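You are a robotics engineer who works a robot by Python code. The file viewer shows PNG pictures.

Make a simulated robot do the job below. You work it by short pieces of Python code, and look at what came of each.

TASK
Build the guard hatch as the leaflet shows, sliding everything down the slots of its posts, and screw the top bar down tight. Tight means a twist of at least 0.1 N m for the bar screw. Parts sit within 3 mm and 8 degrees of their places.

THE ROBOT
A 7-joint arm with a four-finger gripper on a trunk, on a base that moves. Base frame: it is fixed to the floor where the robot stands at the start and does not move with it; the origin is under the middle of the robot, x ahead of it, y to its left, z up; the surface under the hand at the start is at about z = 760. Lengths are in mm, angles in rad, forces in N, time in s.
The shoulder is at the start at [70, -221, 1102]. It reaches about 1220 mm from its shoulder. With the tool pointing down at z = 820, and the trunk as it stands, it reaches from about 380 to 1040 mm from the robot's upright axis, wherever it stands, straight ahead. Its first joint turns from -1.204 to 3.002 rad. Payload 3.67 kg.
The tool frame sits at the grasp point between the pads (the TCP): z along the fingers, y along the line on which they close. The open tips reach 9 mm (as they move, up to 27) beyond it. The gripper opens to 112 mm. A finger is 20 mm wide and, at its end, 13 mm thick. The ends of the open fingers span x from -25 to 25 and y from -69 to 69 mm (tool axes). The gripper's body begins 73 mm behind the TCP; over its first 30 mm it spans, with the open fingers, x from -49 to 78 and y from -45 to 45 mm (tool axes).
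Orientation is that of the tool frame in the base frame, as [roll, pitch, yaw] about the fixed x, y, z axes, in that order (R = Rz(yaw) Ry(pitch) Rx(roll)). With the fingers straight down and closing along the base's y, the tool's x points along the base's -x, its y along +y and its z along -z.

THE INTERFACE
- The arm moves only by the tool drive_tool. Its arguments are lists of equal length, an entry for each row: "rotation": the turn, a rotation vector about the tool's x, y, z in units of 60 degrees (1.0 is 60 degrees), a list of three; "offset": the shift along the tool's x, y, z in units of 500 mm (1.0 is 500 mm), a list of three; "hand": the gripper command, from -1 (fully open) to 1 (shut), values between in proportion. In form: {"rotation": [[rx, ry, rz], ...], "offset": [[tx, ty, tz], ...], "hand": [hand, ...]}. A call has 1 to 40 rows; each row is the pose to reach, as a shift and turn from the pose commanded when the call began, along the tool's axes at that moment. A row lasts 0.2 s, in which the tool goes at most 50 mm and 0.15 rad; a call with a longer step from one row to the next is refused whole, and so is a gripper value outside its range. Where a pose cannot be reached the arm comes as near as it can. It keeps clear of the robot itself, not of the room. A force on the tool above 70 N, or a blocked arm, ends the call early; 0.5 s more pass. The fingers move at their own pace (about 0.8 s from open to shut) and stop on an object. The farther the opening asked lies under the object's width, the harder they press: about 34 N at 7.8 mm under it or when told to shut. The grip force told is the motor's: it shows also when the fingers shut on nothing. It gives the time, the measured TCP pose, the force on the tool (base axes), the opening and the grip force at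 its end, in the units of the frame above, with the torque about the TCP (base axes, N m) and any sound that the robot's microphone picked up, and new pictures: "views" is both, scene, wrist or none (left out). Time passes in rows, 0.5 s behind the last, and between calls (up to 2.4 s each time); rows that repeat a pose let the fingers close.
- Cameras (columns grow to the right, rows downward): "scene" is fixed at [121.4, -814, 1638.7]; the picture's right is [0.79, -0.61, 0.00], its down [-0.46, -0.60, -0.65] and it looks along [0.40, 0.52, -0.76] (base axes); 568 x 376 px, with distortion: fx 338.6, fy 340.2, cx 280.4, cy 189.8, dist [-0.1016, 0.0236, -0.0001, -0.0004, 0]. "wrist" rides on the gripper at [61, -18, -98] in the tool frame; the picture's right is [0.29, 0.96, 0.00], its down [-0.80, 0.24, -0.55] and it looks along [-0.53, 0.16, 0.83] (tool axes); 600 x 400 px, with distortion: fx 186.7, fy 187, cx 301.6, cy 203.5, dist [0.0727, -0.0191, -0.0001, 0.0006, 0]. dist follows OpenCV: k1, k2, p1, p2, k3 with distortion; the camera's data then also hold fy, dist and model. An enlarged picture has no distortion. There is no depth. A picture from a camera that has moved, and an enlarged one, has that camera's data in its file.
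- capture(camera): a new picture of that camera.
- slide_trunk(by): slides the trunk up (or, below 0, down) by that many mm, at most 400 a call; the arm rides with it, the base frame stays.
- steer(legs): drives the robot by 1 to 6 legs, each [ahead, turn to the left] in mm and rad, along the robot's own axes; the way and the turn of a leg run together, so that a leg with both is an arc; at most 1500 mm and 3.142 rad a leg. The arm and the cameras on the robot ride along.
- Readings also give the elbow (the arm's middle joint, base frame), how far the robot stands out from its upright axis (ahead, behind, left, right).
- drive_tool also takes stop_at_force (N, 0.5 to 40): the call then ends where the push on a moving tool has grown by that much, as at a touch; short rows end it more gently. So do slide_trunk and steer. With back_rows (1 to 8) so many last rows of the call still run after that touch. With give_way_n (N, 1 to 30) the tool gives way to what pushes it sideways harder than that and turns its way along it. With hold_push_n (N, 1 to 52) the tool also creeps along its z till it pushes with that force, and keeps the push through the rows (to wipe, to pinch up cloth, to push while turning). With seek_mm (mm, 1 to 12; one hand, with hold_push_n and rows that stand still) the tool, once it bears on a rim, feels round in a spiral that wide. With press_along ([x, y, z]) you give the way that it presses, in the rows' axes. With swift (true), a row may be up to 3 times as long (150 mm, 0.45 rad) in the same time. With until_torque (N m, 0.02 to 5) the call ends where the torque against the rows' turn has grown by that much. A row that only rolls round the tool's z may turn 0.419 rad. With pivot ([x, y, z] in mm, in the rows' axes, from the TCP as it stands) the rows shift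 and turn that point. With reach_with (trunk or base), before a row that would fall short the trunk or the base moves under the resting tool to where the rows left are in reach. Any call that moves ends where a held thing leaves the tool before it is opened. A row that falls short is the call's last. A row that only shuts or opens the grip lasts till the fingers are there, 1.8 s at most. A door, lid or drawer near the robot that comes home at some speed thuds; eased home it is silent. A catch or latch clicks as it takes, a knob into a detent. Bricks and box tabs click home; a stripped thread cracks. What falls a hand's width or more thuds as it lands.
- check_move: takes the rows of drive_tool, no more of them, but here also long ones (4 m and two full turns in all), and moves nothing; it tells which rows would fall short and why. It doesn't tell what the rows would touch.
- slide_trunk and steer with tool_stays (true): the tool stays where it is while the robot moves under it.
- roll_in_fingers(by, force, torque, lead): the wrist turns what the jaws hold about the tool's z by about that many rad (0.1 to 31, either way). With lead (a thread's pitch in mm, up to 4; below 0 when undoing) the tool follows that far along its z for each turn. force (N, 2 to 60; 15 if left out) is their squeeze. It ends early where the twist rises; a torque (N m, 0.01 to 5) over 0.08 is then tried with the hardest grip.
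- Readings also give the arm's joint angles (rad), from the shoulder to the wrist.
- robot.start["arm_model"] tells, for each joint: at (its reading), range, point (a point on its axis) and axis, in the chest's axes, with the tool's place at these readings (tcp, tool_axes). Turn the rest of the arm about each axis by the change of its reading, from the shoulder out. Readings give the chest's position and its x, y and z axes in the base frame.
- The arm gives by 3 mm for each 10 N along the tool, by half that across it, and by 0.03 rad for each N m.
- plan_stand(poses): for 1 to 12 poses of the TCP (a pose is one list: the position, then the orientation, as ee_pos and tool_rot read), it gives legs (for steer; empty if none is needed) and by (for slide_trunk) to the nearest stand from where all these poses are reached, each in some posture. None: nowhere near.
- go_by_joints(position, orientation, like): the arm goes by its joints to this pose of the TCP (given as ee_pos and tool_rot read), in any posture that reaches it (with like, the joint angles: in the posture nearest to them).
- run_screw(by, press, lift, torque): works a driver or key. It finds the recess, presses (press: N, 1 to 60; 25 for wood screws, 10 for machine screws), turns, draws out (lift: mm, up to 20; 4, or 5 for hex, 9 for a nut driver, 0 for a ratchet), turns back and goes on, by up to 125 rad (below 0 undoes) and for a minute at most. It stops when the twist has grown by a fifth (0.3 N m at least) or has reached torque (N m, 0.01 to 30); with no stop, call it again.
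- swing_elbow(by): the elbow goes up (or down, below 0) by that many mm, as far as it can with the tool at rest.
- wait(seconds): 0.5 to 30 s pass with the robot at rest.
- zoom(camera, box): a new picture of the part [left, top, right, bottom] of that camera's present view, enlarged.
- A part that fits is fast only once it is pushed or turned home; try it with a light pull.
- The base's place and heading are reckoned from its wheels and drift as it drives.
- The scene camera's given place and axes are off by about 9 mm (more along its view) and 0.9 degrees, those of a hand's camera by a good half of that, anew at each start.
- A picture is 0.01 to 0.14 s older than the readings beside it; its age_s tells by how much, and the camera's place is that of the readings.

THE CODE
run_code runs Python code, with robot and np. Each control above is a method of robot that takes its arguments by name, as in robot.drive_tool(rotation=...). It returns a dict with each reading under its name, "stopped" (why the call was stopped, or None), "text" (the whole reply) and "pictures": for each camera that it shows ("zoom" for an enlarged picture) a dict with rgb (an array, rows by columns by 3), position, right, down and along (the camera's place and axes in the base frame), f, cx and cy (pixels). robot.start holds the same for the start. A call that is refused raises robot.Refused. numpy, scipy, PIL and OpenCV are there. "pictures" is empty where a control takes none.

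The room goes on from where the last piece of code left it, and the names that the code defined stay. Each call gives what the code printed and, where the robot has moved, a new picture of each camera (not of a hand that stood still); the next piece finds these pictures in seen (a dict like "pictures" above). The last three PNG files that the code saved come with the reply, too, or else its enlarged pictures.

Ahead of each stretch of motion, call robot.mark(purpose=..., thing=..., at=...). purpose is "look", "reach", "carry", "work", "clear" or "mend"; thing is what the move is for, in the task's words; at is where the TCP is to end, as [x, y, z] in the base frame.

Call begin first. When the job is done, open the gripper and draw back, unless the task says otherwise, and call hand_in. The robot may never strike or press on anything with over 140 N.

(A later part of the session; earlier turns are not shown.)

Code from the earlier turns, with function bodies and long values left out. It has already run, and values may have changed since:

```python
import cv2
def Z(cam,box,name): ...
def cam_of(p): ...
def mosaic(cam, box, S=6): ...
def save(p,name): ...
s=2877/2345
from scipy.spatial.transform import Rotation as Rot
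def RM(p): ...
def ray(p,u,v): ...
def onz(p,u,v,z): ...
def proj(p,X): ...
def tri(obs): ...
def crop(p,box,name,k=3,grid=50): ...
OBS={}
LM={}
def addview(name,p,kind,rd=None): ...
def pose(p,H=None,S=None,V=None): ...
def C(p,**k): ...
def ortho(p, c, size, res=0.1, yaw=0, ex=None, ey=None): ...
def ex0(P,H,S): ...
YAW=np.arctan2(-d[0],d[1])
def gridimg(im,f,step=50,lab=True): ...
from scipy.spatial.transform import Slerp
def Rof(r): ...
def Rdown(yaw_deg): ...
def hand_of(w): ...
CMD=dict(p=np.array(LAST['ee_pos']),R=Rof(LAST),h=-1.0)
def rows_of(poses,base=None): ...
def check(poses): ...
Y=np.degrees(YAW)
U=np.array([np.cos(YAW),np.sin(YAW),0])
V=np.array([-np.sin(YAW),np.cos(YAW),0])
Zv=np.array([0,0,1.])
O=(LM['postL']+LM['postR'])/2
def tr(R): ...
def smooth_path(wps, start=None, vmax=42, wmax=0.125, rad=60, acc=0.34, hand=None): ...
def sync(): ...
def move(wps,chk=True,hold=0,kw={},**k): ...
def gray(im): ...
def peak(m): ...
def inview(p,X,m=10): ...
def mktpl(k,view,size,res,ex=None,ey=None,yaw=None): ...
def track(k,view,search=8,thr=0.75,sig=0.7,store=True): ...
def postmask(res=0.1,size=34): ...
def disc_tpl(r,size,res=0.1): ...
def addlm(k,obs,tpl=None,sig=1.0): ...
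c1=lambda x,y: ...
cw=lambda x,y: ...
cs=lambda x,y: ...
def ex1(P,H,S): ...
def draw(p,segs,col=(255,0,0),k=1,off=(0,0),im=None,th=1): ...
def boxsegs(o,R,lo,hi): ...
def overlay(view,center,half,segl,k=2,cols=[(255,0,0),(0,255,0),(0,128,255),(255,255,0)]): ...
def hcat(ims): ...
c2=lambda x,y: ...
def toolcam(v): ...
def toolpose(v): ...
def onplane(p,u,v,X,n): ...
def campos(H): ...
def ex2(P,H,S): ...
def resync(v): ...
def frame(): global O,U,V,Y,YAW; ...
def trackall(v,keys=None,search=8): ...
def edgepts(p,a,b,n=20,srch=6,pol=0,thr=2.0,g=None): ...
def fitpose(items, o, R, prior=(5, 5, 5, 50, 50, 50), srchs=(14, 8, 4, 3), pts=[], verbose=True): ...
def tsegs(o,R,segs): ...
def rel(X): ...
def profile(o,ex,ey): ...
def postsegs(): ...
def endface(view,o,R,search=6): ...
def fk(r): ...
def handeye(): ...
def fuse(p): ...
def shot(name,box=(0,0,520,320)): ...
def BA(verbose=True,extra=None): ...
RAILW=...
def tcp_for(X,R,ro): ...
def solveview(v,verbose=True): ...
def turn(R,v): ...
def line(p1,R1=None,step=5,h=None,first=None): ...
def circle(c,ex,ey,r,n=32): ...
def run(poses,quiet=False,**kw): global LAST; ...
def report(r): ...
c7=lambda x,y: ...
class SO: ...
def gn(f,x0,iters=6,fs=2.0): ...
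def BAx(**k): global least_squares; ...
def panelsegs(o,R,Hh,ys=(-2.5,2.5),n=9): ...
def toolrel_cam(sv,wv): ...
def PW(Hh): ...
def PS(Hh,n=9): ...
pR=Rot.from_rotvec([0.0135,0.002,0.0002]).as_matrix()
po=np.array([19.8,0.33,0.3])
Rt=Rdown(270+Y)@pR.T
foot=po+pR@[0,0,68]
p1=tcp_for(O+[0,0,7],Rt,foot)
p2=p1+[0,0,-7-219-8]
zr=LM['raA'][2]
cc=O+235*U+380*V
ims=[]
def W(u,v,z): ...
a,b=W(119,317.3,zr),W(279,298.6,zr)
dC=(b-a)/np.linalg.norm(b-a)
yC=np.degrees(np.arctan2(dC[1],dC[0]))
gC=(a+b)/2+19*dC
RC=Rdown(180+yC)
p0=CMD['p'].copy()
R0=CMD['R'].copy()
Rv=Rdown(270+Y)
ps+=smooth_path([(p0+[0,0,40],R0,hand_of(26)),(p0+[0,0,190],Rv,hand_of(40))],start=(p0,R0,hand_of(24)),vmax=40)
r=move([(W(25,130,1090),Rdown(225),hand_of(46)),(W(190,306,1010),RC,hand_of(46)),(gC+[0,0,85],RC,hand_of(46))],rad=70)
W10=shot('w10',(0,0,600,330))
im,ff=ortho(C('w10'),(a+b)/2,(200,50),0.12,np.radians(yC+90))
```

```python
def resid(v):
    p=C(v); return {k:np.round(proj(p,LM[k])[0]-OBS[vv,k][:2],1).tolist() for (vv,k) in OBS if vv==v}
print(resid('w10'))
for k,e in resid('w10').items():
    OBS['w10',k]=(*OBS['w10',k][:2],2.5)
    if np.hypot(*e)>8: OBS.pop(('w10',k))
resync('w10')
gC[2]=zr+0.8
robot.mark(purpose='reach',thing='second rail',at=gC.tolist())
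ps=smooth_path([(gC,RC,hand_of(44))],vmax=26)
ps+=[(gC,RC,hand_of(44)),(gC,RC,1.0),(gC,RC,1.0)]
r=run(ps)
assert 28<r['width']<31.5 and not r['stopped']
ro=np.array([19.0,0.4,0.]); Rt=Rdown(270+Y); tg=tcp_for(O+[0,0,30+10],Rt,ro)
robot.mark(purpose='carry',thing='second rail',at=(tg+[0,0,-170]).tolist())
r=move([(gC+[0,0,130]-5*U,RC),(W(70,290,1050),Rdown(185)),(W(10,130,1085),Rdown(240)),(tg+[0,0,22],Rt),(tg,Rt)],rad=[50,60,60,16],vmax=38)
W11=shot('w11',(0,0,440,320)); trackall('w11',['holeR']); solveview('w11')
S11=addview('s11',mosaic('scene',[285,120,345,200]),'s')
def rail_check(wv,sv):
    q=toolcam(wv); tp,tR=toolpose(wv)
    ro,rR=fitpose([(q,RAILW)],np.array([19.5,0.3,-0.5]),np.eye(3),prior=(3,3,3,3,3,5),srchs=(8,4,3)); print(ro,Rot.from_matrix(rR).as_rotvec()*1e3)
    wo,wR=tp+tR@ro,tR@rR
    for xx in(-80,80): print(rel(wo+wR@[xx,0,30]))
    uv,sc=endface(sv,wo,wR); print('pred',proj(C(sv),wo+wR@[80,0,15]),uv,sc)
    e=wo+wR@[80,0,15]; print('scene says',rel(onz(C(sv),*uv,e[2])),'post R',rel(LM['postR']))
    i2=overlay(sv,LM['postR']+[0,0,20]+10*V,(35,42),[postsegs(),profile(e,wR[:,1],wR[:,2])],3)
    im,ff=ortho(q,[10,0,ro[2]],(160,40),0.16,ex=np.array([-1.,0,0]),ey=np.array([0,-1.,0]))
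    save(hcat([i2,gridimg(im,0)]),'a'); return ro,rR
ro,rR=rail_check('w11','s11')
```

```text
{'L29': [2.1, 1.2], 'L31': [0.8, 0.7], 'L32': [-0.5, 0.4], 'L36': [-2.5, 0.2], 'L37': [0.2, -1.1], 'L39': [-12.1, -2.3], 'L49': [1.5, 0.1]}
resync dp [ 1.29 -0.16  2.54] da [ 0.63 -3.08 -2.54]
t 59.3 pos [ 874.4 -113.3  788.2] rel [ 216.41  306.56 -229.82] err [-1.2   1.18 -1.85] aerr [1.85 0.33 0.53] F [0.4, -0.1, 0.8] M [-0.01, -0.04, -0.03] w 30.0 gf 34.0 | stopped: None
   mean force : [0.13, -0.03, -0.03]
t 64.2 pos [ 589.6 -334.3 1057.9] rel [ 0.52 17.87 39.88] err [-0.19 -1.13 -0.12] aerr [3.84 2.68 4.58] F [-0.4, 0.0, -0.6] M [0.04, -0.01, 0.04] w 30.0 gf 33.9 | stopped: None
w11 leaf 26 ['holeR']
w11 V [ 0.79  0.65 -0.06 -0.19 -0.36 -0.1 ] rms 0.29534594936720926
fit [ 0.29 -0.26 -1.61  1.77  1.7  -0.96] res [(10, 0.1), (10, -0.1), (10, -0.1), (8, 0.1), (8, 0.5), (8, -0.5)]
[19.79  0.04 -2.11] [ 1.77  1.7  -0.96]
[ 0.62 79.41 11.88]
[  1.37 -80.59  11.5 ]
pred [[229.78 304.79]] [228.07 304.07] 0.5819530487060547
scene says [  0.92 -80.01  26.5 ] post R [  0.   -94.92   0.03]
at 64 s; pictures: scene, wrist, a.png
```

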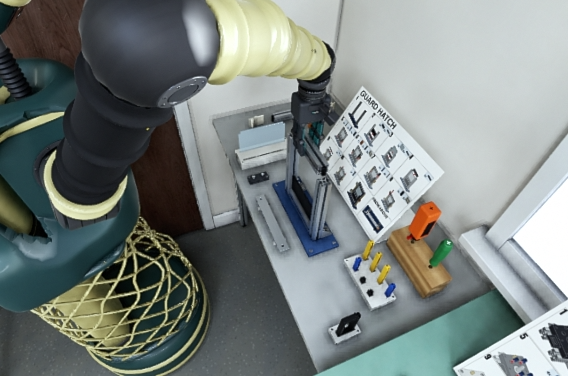

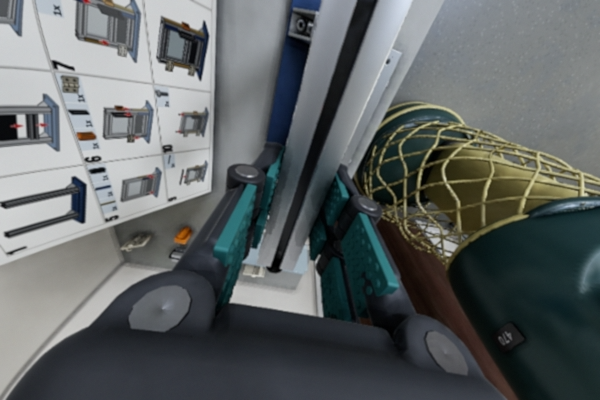

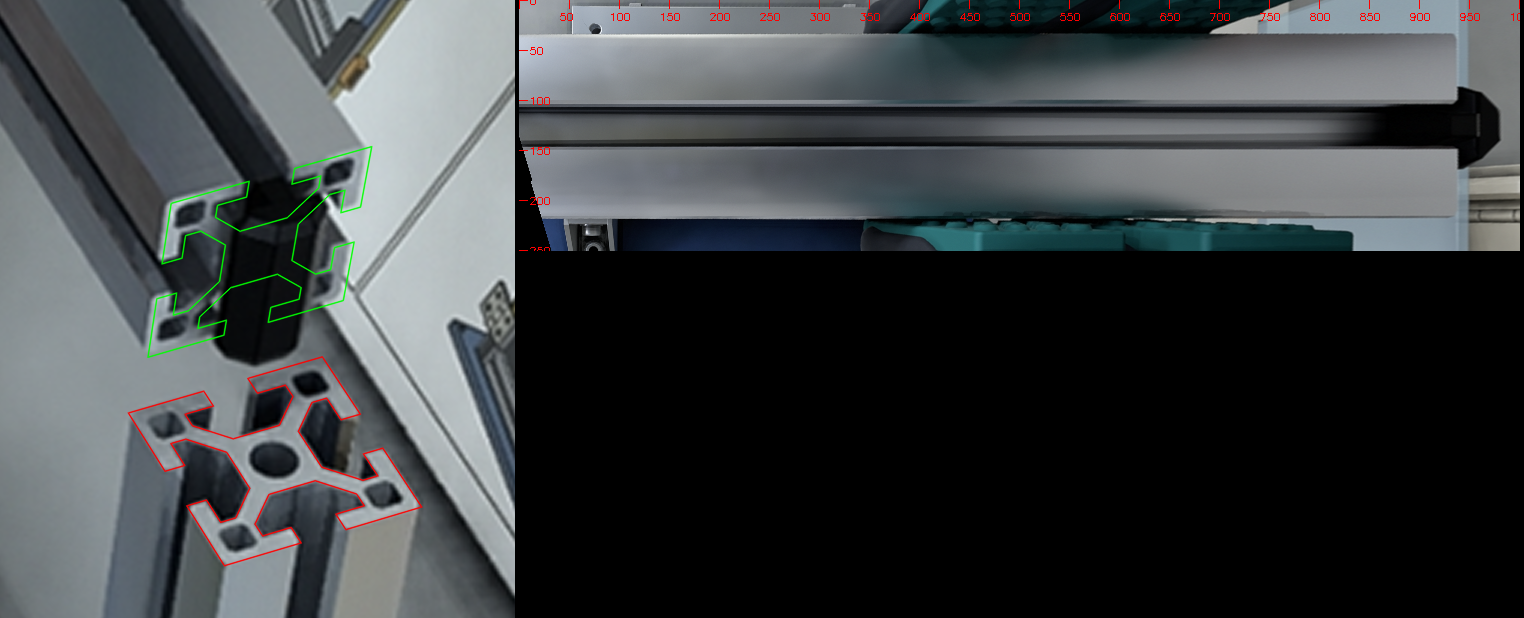

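```python
ro5,rR5=rail_check('w5','s5')
ro,rR=rail_check('w11','s11')
save(np.zeros((8,8,3),np.uint8),'a')
```

```text
fit [ 2.   -0.36 -1.22 -2.08  0.28 -0.33] res [(10, 0.0), (10, -0.0), (10, -0.0), (6, 0.1), (8, -0.3), (8, 0.1)]
[21.5  -0.06 -1.72] [-2.08  0.28 -0.33]
[ 0.24 79.06  6.04]
[ -0.22 -80.94   5.99]
pred [[225.18 315.69]] [223.91 315.41] 0.6098364591598511
scene says [ -0.58 -80.62  20.99] post R [  0.   -94.92   0.03]
fit [ 0.29 -0.26 -1.61  1.77  1.7  -0.96] res [(10, 0.1), (10, -0.1), (10, -0.1), (8, 0.1), (8, 0.5), (8, -0.5)]
[19.79  0.04 -2.11] [ 1.77  1.7  -0.96]
[ 0.62 79.41 11.88]
[  1.37 -80.59  11.5 ]
pred [[229.78 304.79]] [228.07 304.07] 0.5819530487060547
scene says [  0.92 -80.01  26.5 ] post R [  0.   -94.92   0.03]
at 64 s; pictures: a.png
```

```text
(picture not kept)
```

```python
resync('w11')
c0=CMD['p']+CMD['R']@ro
R1=turn(CMD['R'],[0,0,-4.4]); p1=tcp_for(c0-0.9*U+0.1*V+[0,0,-5],R1,ro)
p2=p1+[0,0,-6.7-162.5-7]
ps=[((CMD['p']+p1)/2,R1,1.0),(p1,R1,1.0)]+line(p1+[0,0,-18],R1,3,first=p1)+line(p2,R1,6,first=p1+[0,0,-18])
r=run(ps,stop_at_force=7)
print('rail bottom',rel(np.array(r['ee_pos'])+R1@(ro+[0,0,30])))
save(mosaic('scene',[272,140,345,240]),'a')
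```

```text
resync dp [ 0.62 -0.03 -0.34] da [4.83 2.21 3.71]
t 66.2 pos [ 590.7 -333.  1043.4] rel [ 1.23 19.41 25.38] err [ 1.05 -0.11  0.  ] aerr [-10.46  -0.04   1.27] F [-1.6, 0.5, -0.6] M [-0.05, 0.03, 0.03] w 30.0 gf 34.0 | stopped: stopped in row 8: the force on the tool changed by as much as was asked; the commanded pose now lies on the row's line, as far along as the tool got
rail bottom [ 1.09 -0.26 -2.59]
at 66 s; pictures: scene, wrist, a.png
```

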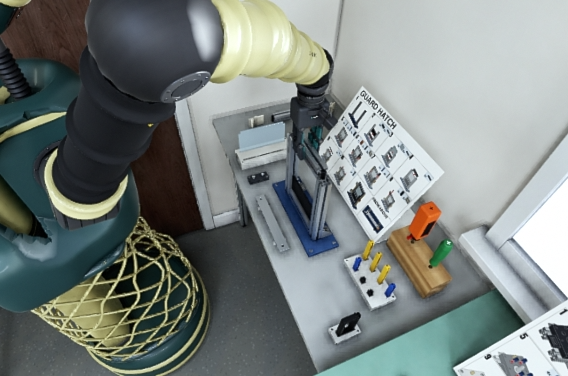

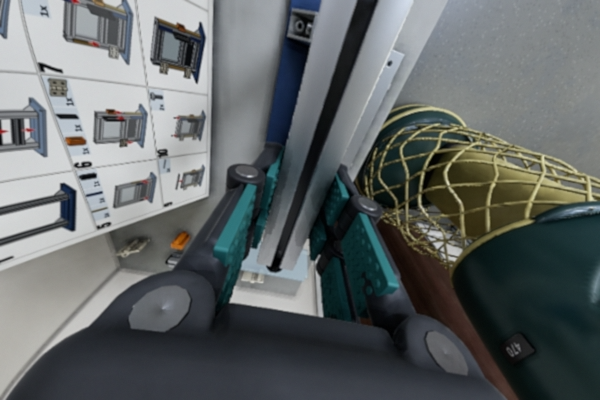

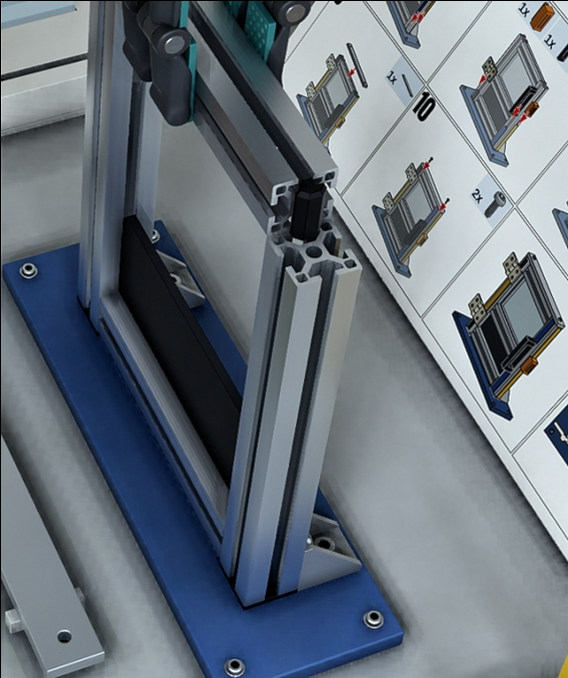

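```python
W12=shot('w12',(0,0,440,320)); trackall('w12',['holeR']); solveview('w12')
S12=addview('s12',mosaic('scene',[285,120,345,200]),'s')
tp,tR=toolpose('w12'); print(rel(tp),rel(CMD['p']),Rot.from_matrix(tR@CMD['R'].T).as_rotvec()*1e3,Rot.from_matrix(tR@Rdown(270+Y).T).as_rotvec()*1e3)
ro,rR=rail_check('w12','s12')
save(hcat([overlay('s12',LM['postR']+[0,0,8]+12*V,(28,28),[],6),overlay('s12',LM['postL']+[0,0,8]-8*V,(28,28),[],6)]),'b')
```

```text
w12 leaf 26 ['holeR']
w12 V [-0.86 -0.63  0.6   0.31 -0.21  0.83] rms 0.4899769881528442
[ 0.23 18.75 26.45] [ 0.19 19.24 25.38] [-9.84 -0.43  2.32] [-5.01  1.78  1.62]
fit [ 0.62 -0.33 -2.02  0.73  9.54  0.51] res [(10, -0.2), (10, -0.0), (10, -0.1), (8, 0.1), (8, 0.0), (8, -0.1)]
[20.12 -0.03 -2.52] [0.73 9.54 0.51]
[ 0.22 78.18 -2.11]
[  0.4  -81.8    0.26]
pred [[225.5  326.05]] [223.54 324.27] 0.5963488221168518
scene says [  0.08 -80.38  15.26] post R [  0.   -94.92   0.03]
at 66 s; pictures: a.png, b.png
```

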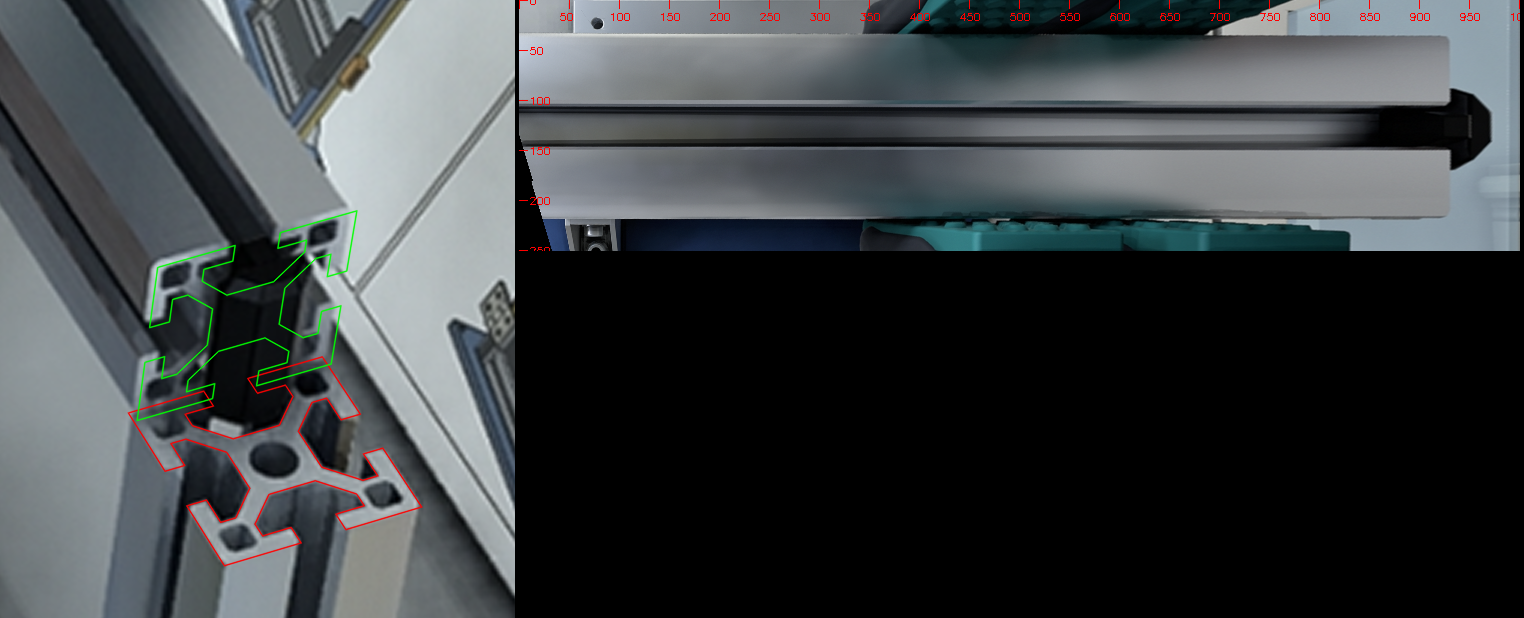

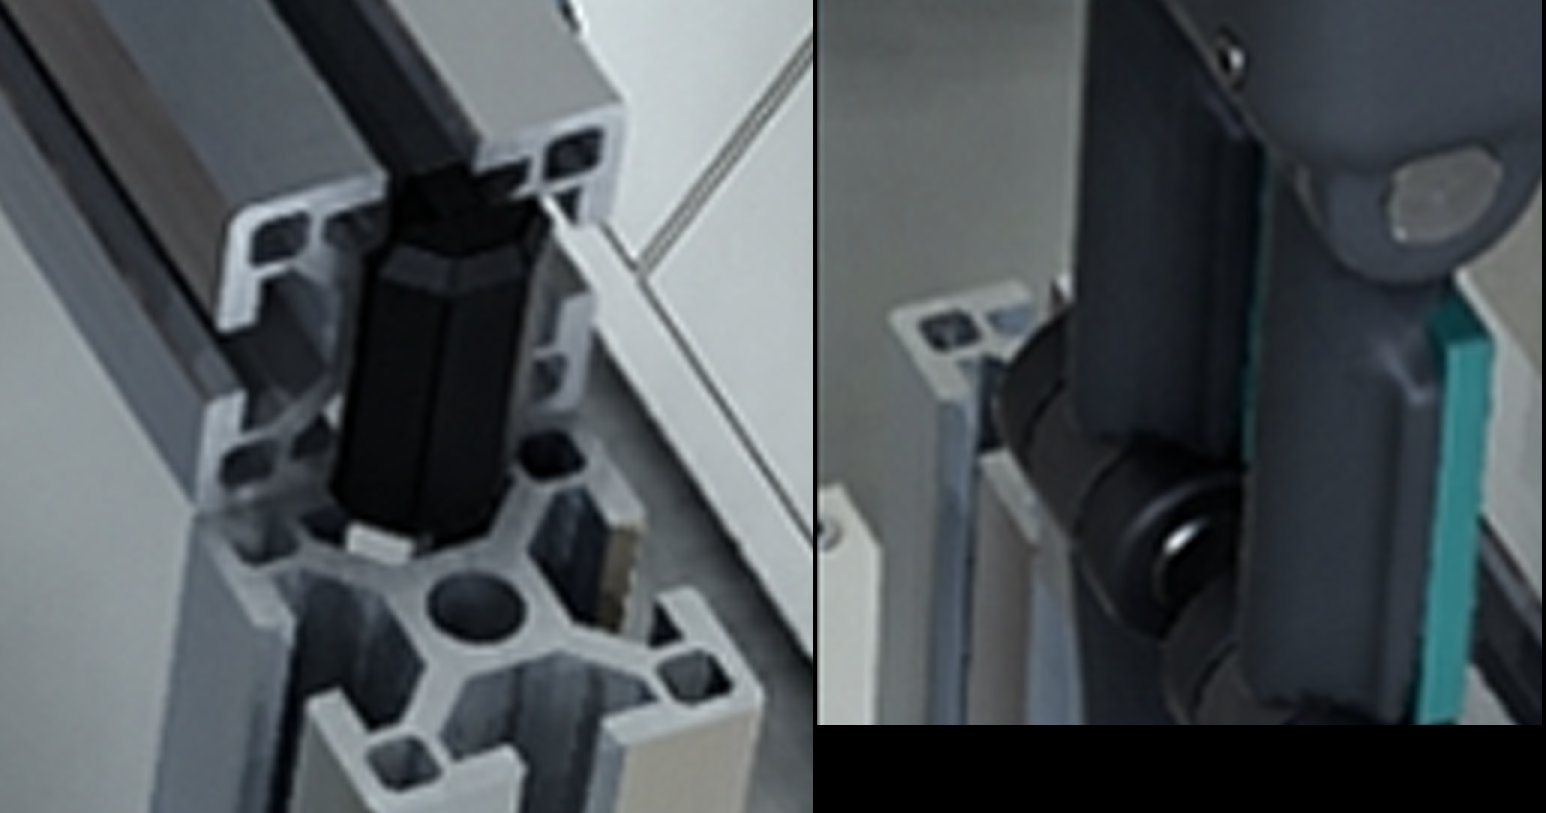

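```python
robot.mark(purpose='mend',thing='second rail',at=(CMD['p']+[0,0,4]).tolist())
resync('w12')
RAILL=159.2
rR=Rot.from_rotvec([0,0.011,0]).as_matrix()
far=ro+rR@[-80,0,0]; ro=far+rR@[RAILL/2,0,0]; foot=ro+rR@[0,0,30]
Rt=Rdown(270+Y)@rR.T; p1=tcp_for(O+[0,0,3],Rt,foot); print(p1-CMD['p'])
r=run([(CMD['p']+[0,0,2.5],CMD['R'],1.0),(p1,Rt,1.0),(p1,Rt,1.0)])
W13=shot('w13',(0,0,440,320)); trackall('w13',['holeR']); solveview('w13')
S13=addview('s13',mosaic('scene',[285,120,345,200]),'s')
tp,tR=toolpose('w13'); print(rel(tp)-rel(CMD['p']),Rot.from_matrix(tR@CMD['R'].T).as_rotvec()*1e3)
for xx in(-RAILL/2,RAILL/2): print('old grip',rel(tp+tR@(ro+rR@[xx,0,30])))
_=rail_check('w13','s13')
```

```text
resync dp [-0.09 -0.48  1.07] da [-9.84 -0.43  2.32]
[0.01 1.04 4.26]
t 67.1 pos [ 590.8 -332.7 1048.7] rel [ 1.25 19.73 30.68] err [ 1.23 -0.36 -0.03] aerr [5.51 1.18 3.61] F [0.3, 0.4, -0.5] M [0.0, -0.02, -0.01] w 30.0 gf 33.5 | stopped: None
w13 leaf 26 ['holeR']
w13 V [-0.26 -0.4  -0.36 -0.39  0.18 -1.23] rms 0.43603659965928265
[ 0.16 -0.38  0.02] [5.83 1.14 1.57]
old grip [-0.   79.36  3.34]
old grip [  0.24 -79.83   2.49]
fit [ 0.42 -0.4  -2.24  0.91 14.08 -0.88] res [(10, 0.2), (9, -0.1), (10, -0.1), (8, 0.1), (8, 0.1), (8, -0.1)]
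[19.92 -0.1  -2.74] [ 0.91 14.08 -0.88]
[ 0.03 79.47  3.32]
[  0.42 -80.53   2.96]
pred [[225.25 319.79]] [222.73 319.09] 0.577909529209137
scene says [ -0.35 -79.84  17.96] post R [  0.   -94.92   0.03]
at 67 s; pictures: scene, wrist, a.png
```

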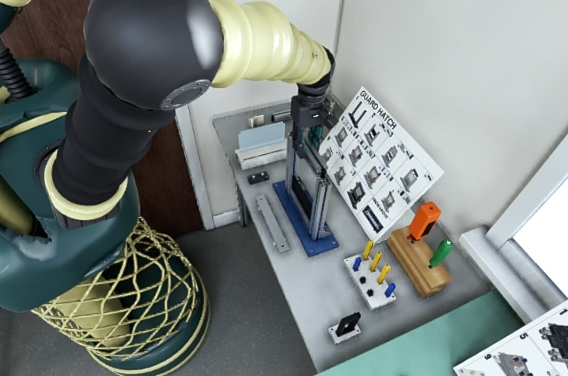

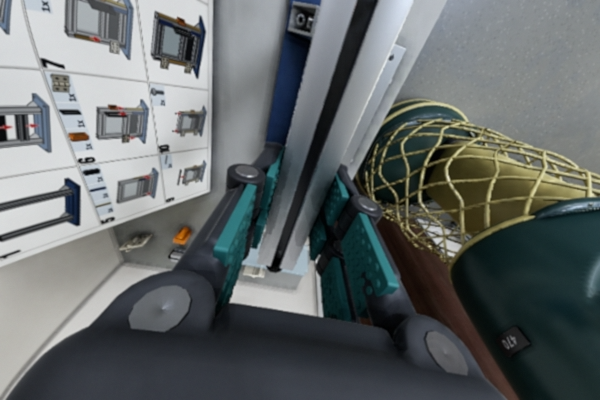

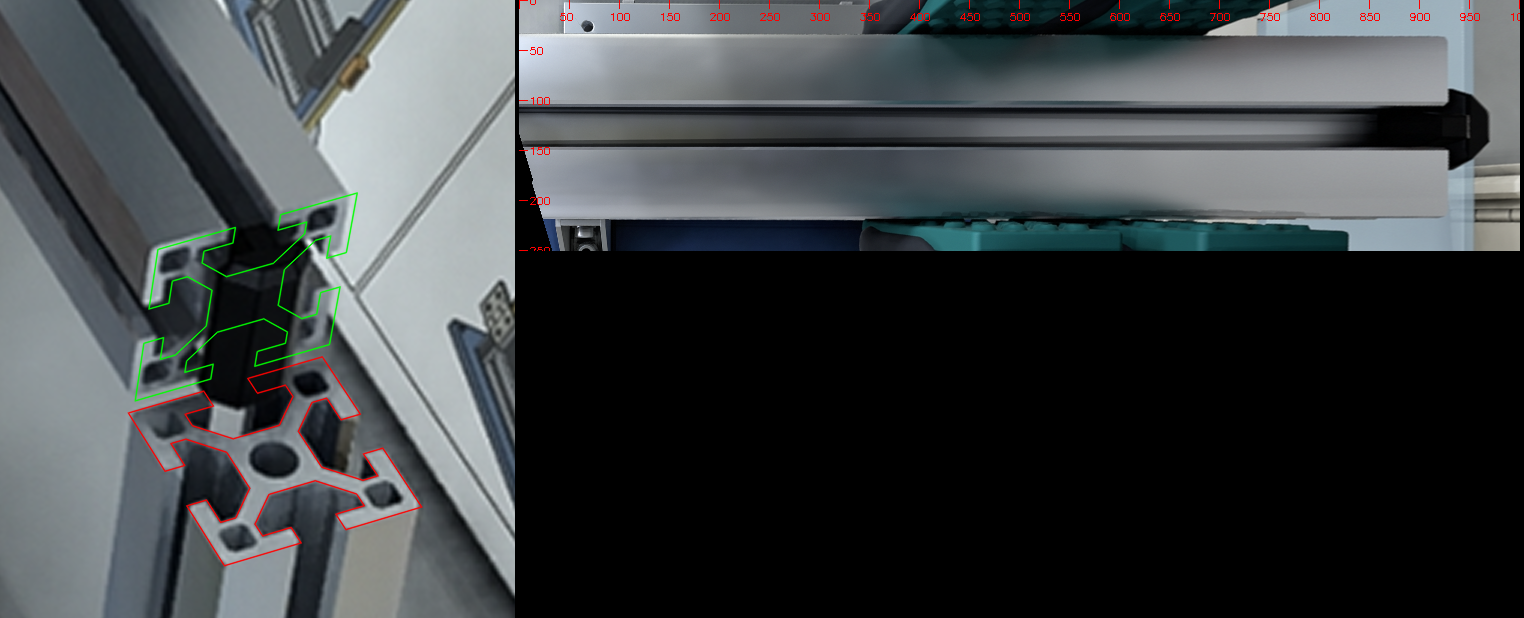

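```python
resync('w13')
robot.mark(purpose='carry',thing='second rail',at=(CMD['p']+[0,0,-166]).tolist())
R1=CMD['R'].copy(); p1=CMD['p']+0.3*V+[0,0,-1]
p2=p1+[0,0,-2-162.5-7]
ps=[(p1,R1,1.0)]+line(p1+[0,0,-12],R1,2,first=p1)+line(p2,R1,6,first=p1+[0,0,-12])
r=run(ps,stop_at_force=7)
print('rail bottom',rel(np.array(r['ee_pos'])+R1@foot))
save(mosaic('scene',[272,140,345,240]),'a')
```

```text
resync dp [ 0.06 -0.41  0.02] da [5.83 1.14 1.57]
t 68.7 pos [ 589.7 -333.4 1045.3] rel [ 0.38 18.76 27.28] err [-0.   -0.94  0.  ] aerr [ 3.53 -1.03 -2.96] F [-0.4, -1.4, -0.8] M [-0.04, 0.01, -0.03] w 30.0 gf 33.4 | stopped: stopped in row 6: the force on the tool changed by as much as was asked; the commanded pose now lies on the row's line, as far along as the tool got
rail bottom [ 0.37 -0.84 -0.53]
at 69 s; pictures: scene, wrist, a.png
```

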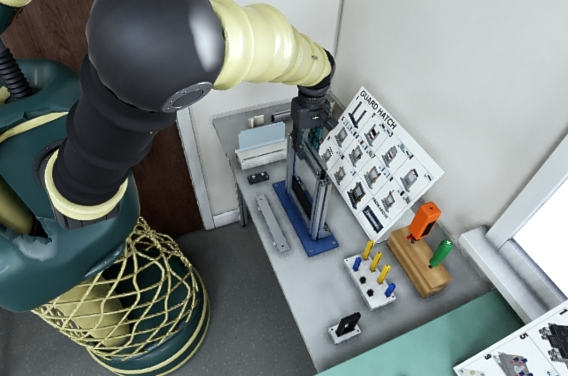

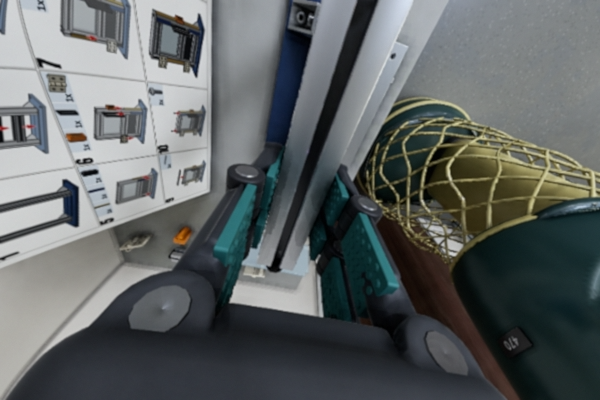

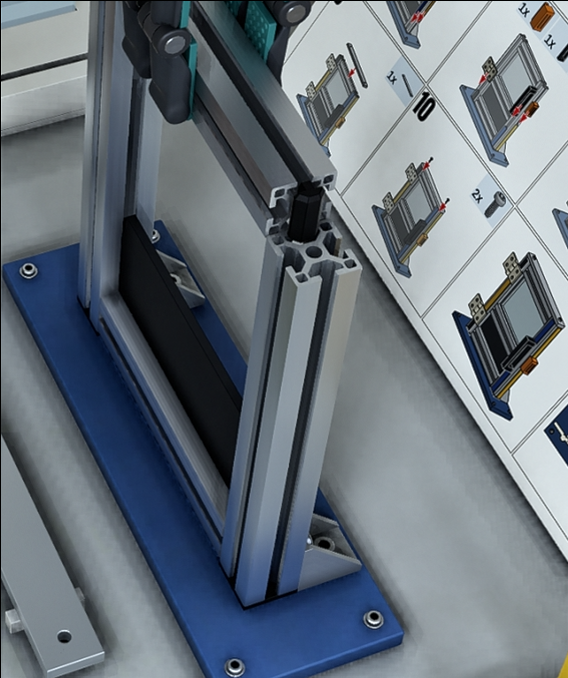

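```python
W14=shot('w14',(0,0,440,320)); trackall('w14',['holeR']); solveview('w14')
S14=addview('s14',mosaic('scene',[285,120,345,200]),'s')
tp,tR=toolpose('w14'); print(rel(tp)-rel(CMD['p']),Rot.from_matrix(tR@CMD['R'].T).as_rotvec()*1e3)
for xx in(-RAILL/2,RAILL/2): print('old grip',rel(tp+tR@(ro+rR@[xx,0,30])))
_=rail_check('w14','s14')
ims=[ortho(toolcam(v),[-52,0,-2],(40,40),0.08,ex=np.array([-1.,0,0]),ey=np.array([0,-1.,0]))[0] for v in('w5','w11','w12','w13','w14')]
save(np.vstack([gridimg(np.ascontiguousarray(i[130:250]),0) for i in ims]),'b')
save(hcat([overlay(v,LM['postR']+[0,0,8]+12*V,(22,22),[],6) for v in('s12','s14')]),'c')
```

```text
w14 leaf 25 ['holeR']
w14 V [-0.37  0.47 -0.61  1.97  0.85  1.5 ] rms 0.42255661857440996
[ 0.2  -0.4  -0.23] [ 6.75 -1.68 -2.17]
old grip [ 0.32 79.46  0.08]
old grip [  0.23 -79.73  -1.87]
fit [-0.26 -0.34 -2.03  0.53 17.32 -2.05] res [(10, 0.1), (10, -0.2), (10, -0.0), (9, -0.0), (8, -0.1), (8, -0.1)]
[19.24 -0.04 -2.53] [ 0.53 17.32 -2.05]
[ 0.19 80.15 -0.39]
[  0.42 -79.85  -1.34]
pred [[223.42 325.99]] [221.68 326.88] 0.5112414956092834
scene says [ -0.45 -80.13  13.65] post R [  0.   -94.92   0.03]
at 69 s; pictures: a.png, b.png, c.png
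```

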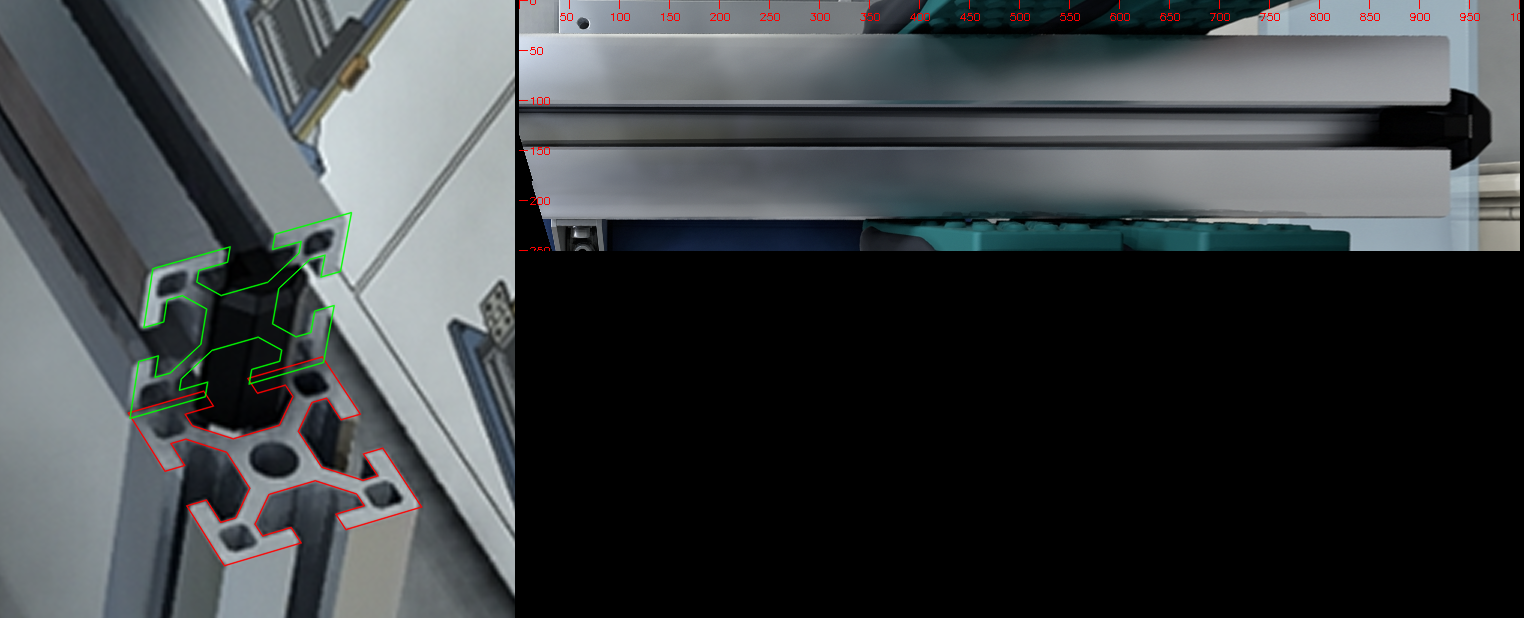

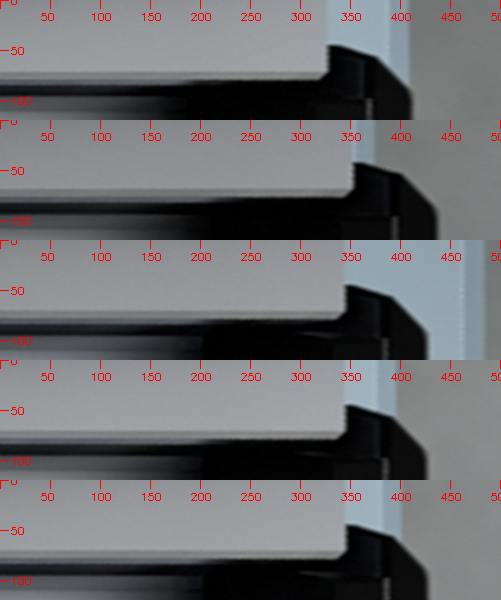

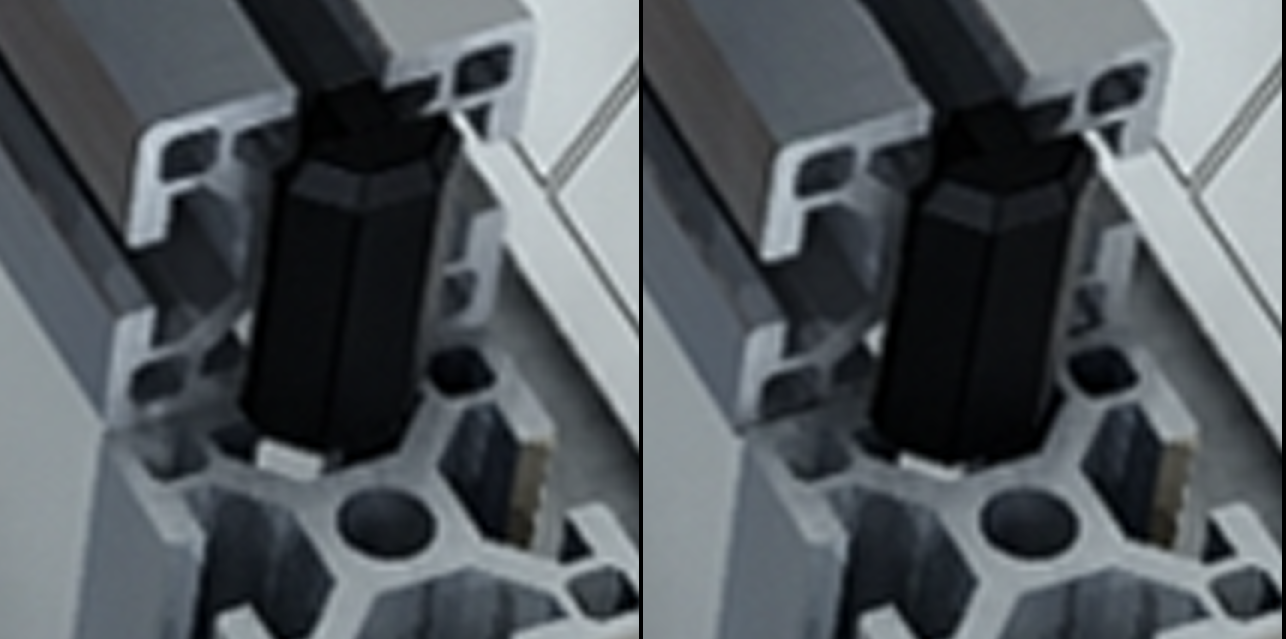

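```python
R1=CMD['R'].copy(); p0=CMD['p'].copy(); p1=p0-0.9*V
p3=p0-0.55*V+[0,0,-10]; p2=p3+[0,0,-152.5-7]
ps=[(p1,R1,1.0),(p1+[0,0,-0.5],R1,1.0)]+line(p1+[0,0,-6],R1,1.5,first=p1+[0,0,-0.5])+line(p3,R1,2,first=p1+[0,0,-6])+line(p2,R1,6,first=p3)
r=run(ps,stop_at_force=8)
print('rail bottom',rel(np.array(r['ee_pos'])+R1@foot))
save(mosaic('scene',[272,140,345,240]),'a')
```

```text
t 77.6 pos [ 590.4 -332.1  883.2] rel [   0.71   20.2  -134.82] err [0.84 0.89 0.  ] aerr [-5.41  0.4  -2.98] F [-1.3, -2.9, -1.0] M [0.02, 0.0, -0.01] w 30.0 gf 33.7 | stopped: stopped in row 36: the force on the tool changed by as much as was asked; the commanded pose now lies on the row's line, as far along as the tool got
rail bottom [   0.7     0.6  -162.63]
at 78 s; pictures: scene, wrist, a.png
```

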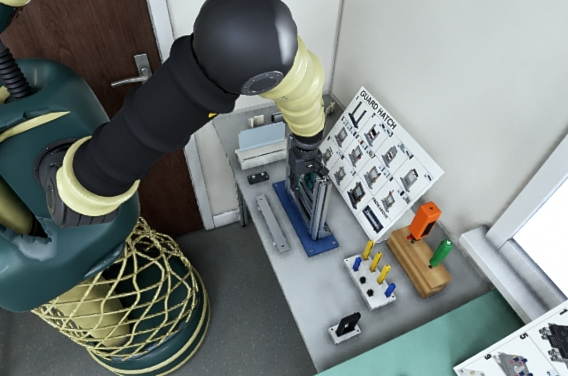

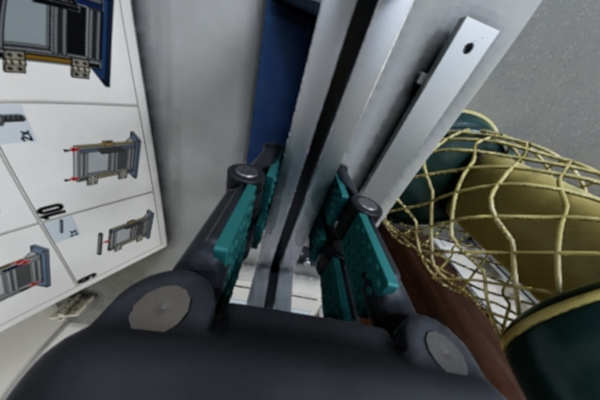

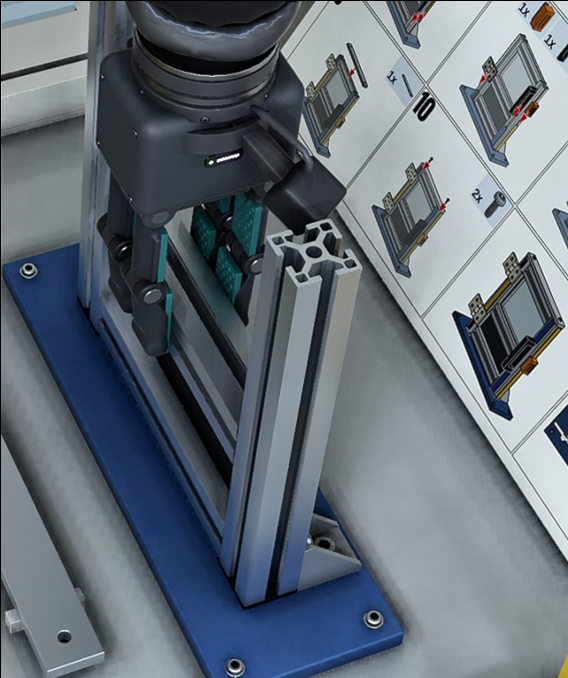

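```python
dP=(LM['clA']-LM['clB']); dP[2]=0; dP/=np.linalg.norm(dP); yP=np.degrees(np.arctan2(dP[1],dP[0])); nP=np.cross(Zv,dP); print(yP)
cB=(LM['clA']+LM['clB'])/2-2.5*nP; gB=cB+19*dP+[0,0,0]; RP=Rdown(180+yP); print(gB)
robot.mark(purpose='clear',thing='second rail',at=[590,-331,1060])
p0=CMD['p'].copy(); R0=CMD['R'].copy(); Rv=Rdown(270+Y)
ps=[(p0,R0,hand_of(46))]*2
ps+=smooth_path([(p0+[0,0,40],R0,hand_of(46)),(p0+[0,0,172],Rv,hand_of(44))],start=(p0,R0,hand_of(46)),vmax=40)
r=run(ps)
robot.mark(purpose='reach',thing='clear panel',at=gB.tolist())
r=move([([612,-250,1085],Rdown(225),hand_of(36)),([gB[0]-5,gB[1]-15,1050],Rdown(180+yP+5),hand_of(26)),(gB+[0,0,75],RP,hand_of(22))],rad=60)
W15=shot('w15',(0,0,520,330)); trackall('w15',['bFL','bBL','sbA','prack']); solveview('w15')
p=C('w15'); im2,ff2=ortho(p,cB,(200,30),0.12,np.radians(yP+90)); save(gridimg(im2,0),'a'); print(im2.shape,r['joint angles'])
```

```text
-15.562256130347281
[667.34 -46.46 885.61]
t 80.3 pos [ 588.7 -334.2 1054.9] rel [-0.38 17.72 36.88] err [-0.86 -1.21 -0.3 ] aerr [-1.07 -0.13 -2.43] F [0.1, 0.4, 0.7] M [0.0, 0.02, 0.0] w 43.6 gf 0.0 | stopped: None
t 84.1 pos [668.4 -45.8 961. ] rel [ -0.12 316.93 -57.02] err [1.06 0.66 0.39] aerr [ 0.84  0.8  -4.98] F [0.1, 0.5, -0.3] M [0.02, -0.01, 0.02] w 22.2 gf 0.1 | stopped: None
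w15 leaf 21 ['bFL', 'bBL', 'sbA']
w15 V [-0.06 -0.49  0.92 -2.07  1.79 -0.24] rms 0.7648914660001112
(251, 1667, 3) [2.625, -0.122, 0.264, 1.934, -0.04, -0.681, 0.597]
at 84 s; pictures: scene, wrist, a.png
```

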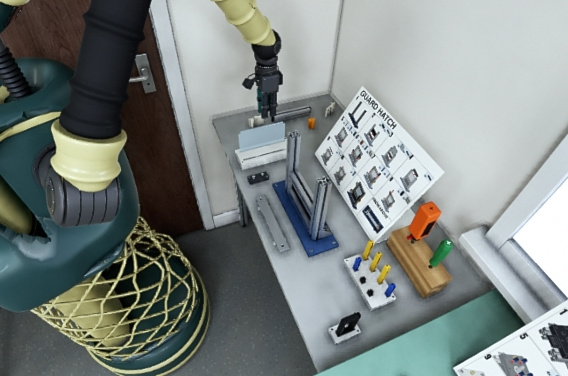

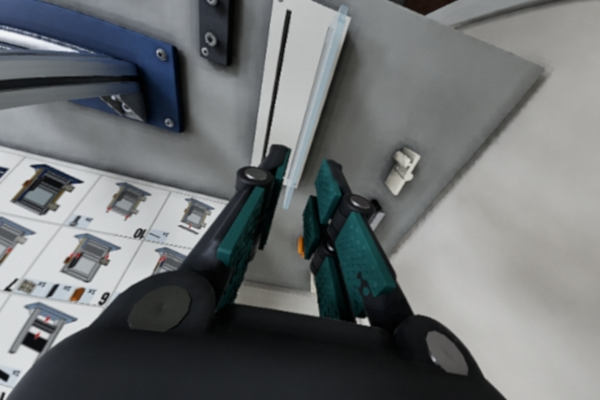

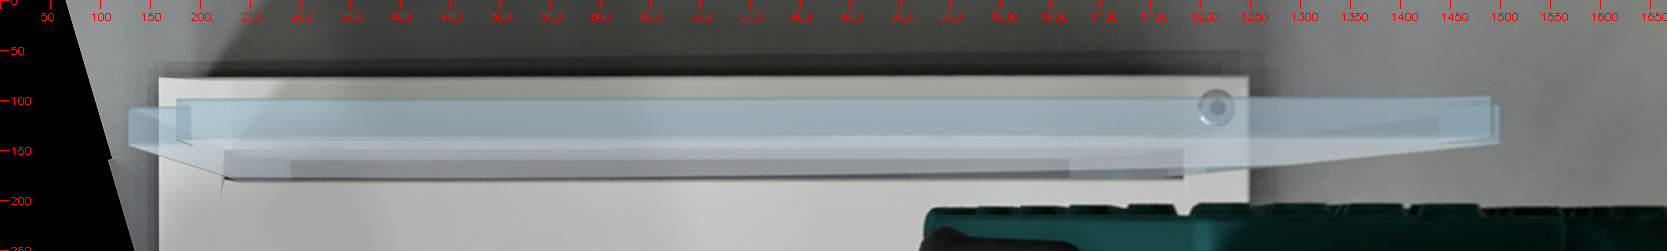

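```python
resync('w15')
gB=gB+0.5*nP; RP=Rdown(180+yP+0.1)
ps=smooth_path([(gB,RP,hand_of(16))],vmax=26)
ps+=[(gB,RP,hand_of(16)),(gB,RP,1.0),(gB,RP,1.0)]
r=run(ps)
po=np.array([19.0,0.4,0.0]); Rt=Rdown(270+Y); tg=tcp_for(O+[0,0,120+12],Rt,po)
wps=[(gB+[0,0,110],RP),([640,-150,1158],Rdown(215)),(tg+[0,0,14],Rt),(tg,Rt)]
ps=smooth_path(wps,rad=[50,50,10],vmax=38)
print(robot.check_move(**rows_of(ps))['text'])
for p,R,h in ps: print(rel(p),rel(p+R@[19+87,0,120]),rel(p+R@[19-87,0,120]))
save(np.zeros((8,8,3),np.uint8),'a')
```

```text
resync dp [ 1.28 -0.8   1.5 ] da [-1.4   2.9  -4.29]
t 86.6 pos [667.4 -44.6 886. ] rel [  -1.41  317.82 -132.02] err [-0.08  1.38  0.39] aerr [ 0.74 -3.32  2.28] F [0.1, 0.9, -0.4] M [-0.01, 0.03, 0.02] w 4.9 gf 33.0 | stopped: None
   mean force : [-0.01, -0.12, -0.09]
every row is in reach
[  -0.97  316.52 -119.72] [-106.97  316.63 -239.72] [  67.03  316.44 -239.72]
[ -0.97 316.52 -94.32] [-106.97  316.63 -214.32] [  67.03  316.44 -214.32]
[ -0.96 315.84 -56.99] [-106.96  315.96 -176.99] [  67.04  315.77 -176.99]
[ -0.88 308.74 -21.7 ] [-106.88  307.39 -141.7 ] [  67.11  309.61 -141.7 ]
[ -0.78 298.74   2.46] [-105.81  284.41 -117.54] [  66.6   307.93 -117.54]
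[ -0.63 284.81  25.44] [-103.11  257.72  -94.56] [ 65.11 302.19 -94.56]
[ -0.47 269.8   48.09] [-98.86 230.36 -71.91] [ 62.64 295.11 -71.91]
[ -0.32 254.8   70.74] [-93.13 203.59 -49.26] [ 59.22 287.65 -49.26]
[ -0.16 239.79  93.4 ] [-85.99 177.59 -26.6 ] [ 54.91 279.69 -26.6 ]
[ -0.01 223.77 114.23] [-77.58 151.52  -5.77] [ 49.75 270.11  -5.77]
[  0.1  204.52 129.28] [-68.02 123.31   9.28] [ 43.81 256.61   9.28]
[  0.2  176.33 139.67] [-57.46  87.39  19.67] [ 37.19 233.39  19.67]
[  0.25 143.3  142.06] [-46.08  47.96  22.06] [ 29.97 204.46  22.06]
[  0.29 109.54 143.13] [-34.01   9.24  23.13] [ 22.29 173.88  23.13]
[  0.33  75.78 144.2 ] [-21.42 -27.97  24.2 ] [ 14.28 142.33  24.2 ]
[  0.37  42.02 145.27] [ -8.5  -63.61  25.27] [  6.06 109.78  25.27]
[  0.4   20.78 144.22] [  0.37 -85.22  24.22] [ 0.41 88.78 24.22]
[  0.4  19.  132. ] [  0.4 -87.   12. ] [ 0.4 87.  12. ]
at 87 s; pictures: scene, wrist, a.png
```

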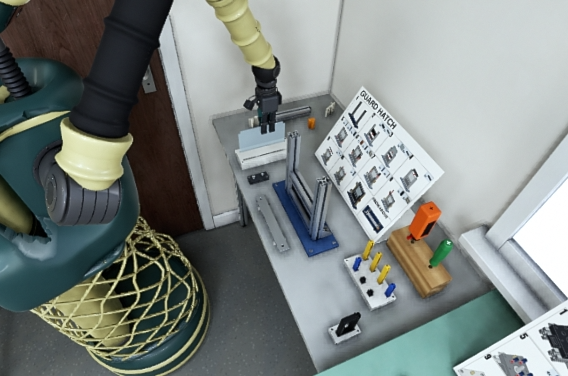

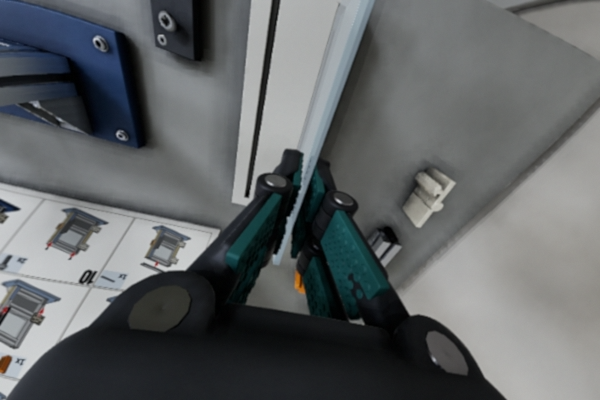

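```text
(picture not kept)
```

```python
robot.mark(purpose='carry',thing='clear panel',at=(tg+[0,0,-154]).tolist())
r=run(ps)
W16=shot('w16',(0,0,440,320)); trackall('w16',['holeR','holeL']); solveview('w16')
S16=addview('s16',mosaic('scene',[272,85,350,200]),'s')
q=toolcam('w16'); sc_=toolrel_cam('s16','w16'); tp,tR=toolpose('w16'); Hh=120
im,ff=ortho(q,[0,0,0],(170,24),0.12,ex=np.array([-1.,0,0]),ey=np.array([0,-1.,0]))
po,pR=fitpose([(q,PW(Hh)[:1]+PW(Hh)[2:]),(sc_,PS(Hh))],np.array([19.5,0.4,0.]),Rot.from_rotvec([0.006,0,0]).as_matrix(),prior=(1,1,1,30,5,5),srchs=(7,4,3))
wo,wR=tp+tR@po,tR@pR
print(po,Rot.from_matrix(pR).as_rotvec()*1e3,[rel(wo+wR@[xx,0,zz]) for xx in(-79,79) for zz in(0,Hh)])
save(overlay('s16',O+[0,0,60],(75,125),[postsegs(),panelsegs(wo,wR,Hh)],2.0),'a'); save(gridimg(im,0),'b')
```

```text
t 90.7 pos [ 589.5 -332.5 1146.6] rel [ -0.06  19.57 128.58] err [-0.29  0.67 -3.42] aerr [ 5.27 -7.25  0.55] F [0.0, -0.9, -2.0] M [-0.01, -0.01, 0.01] w 4.9 gf 32.3 | stopped: None
w16 leaf 36 ['holeR', 'holeL']
w16 V [-0.21  0.62  0.97 -1.02  0.2   1.03] rms 0.39270917729921767
fit [ 0.17 -0.15 -0.02  5.96  5.25  0.52] res [(12, 0.2), (8, -0.2), (4, 0.2), (4, -0.1), (10, 0.2), (20, -0.4), (12, 0.4), (12, 0.0), (3, -1.9), (2, -1.3), (8, 0.3)]
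[19.67  0.25 -0.02] [11.96  5.25  0.5 ] [array([ -0.9 ,  79.  , 129.81]), array([ 1.19, 79.18,  9.83]), array([ -0.96, -79.  , 129.57]), array([  1.13, -78.82,   9.59])]
at 91 s; pictures: scene, wrist, a.png, b.png
```

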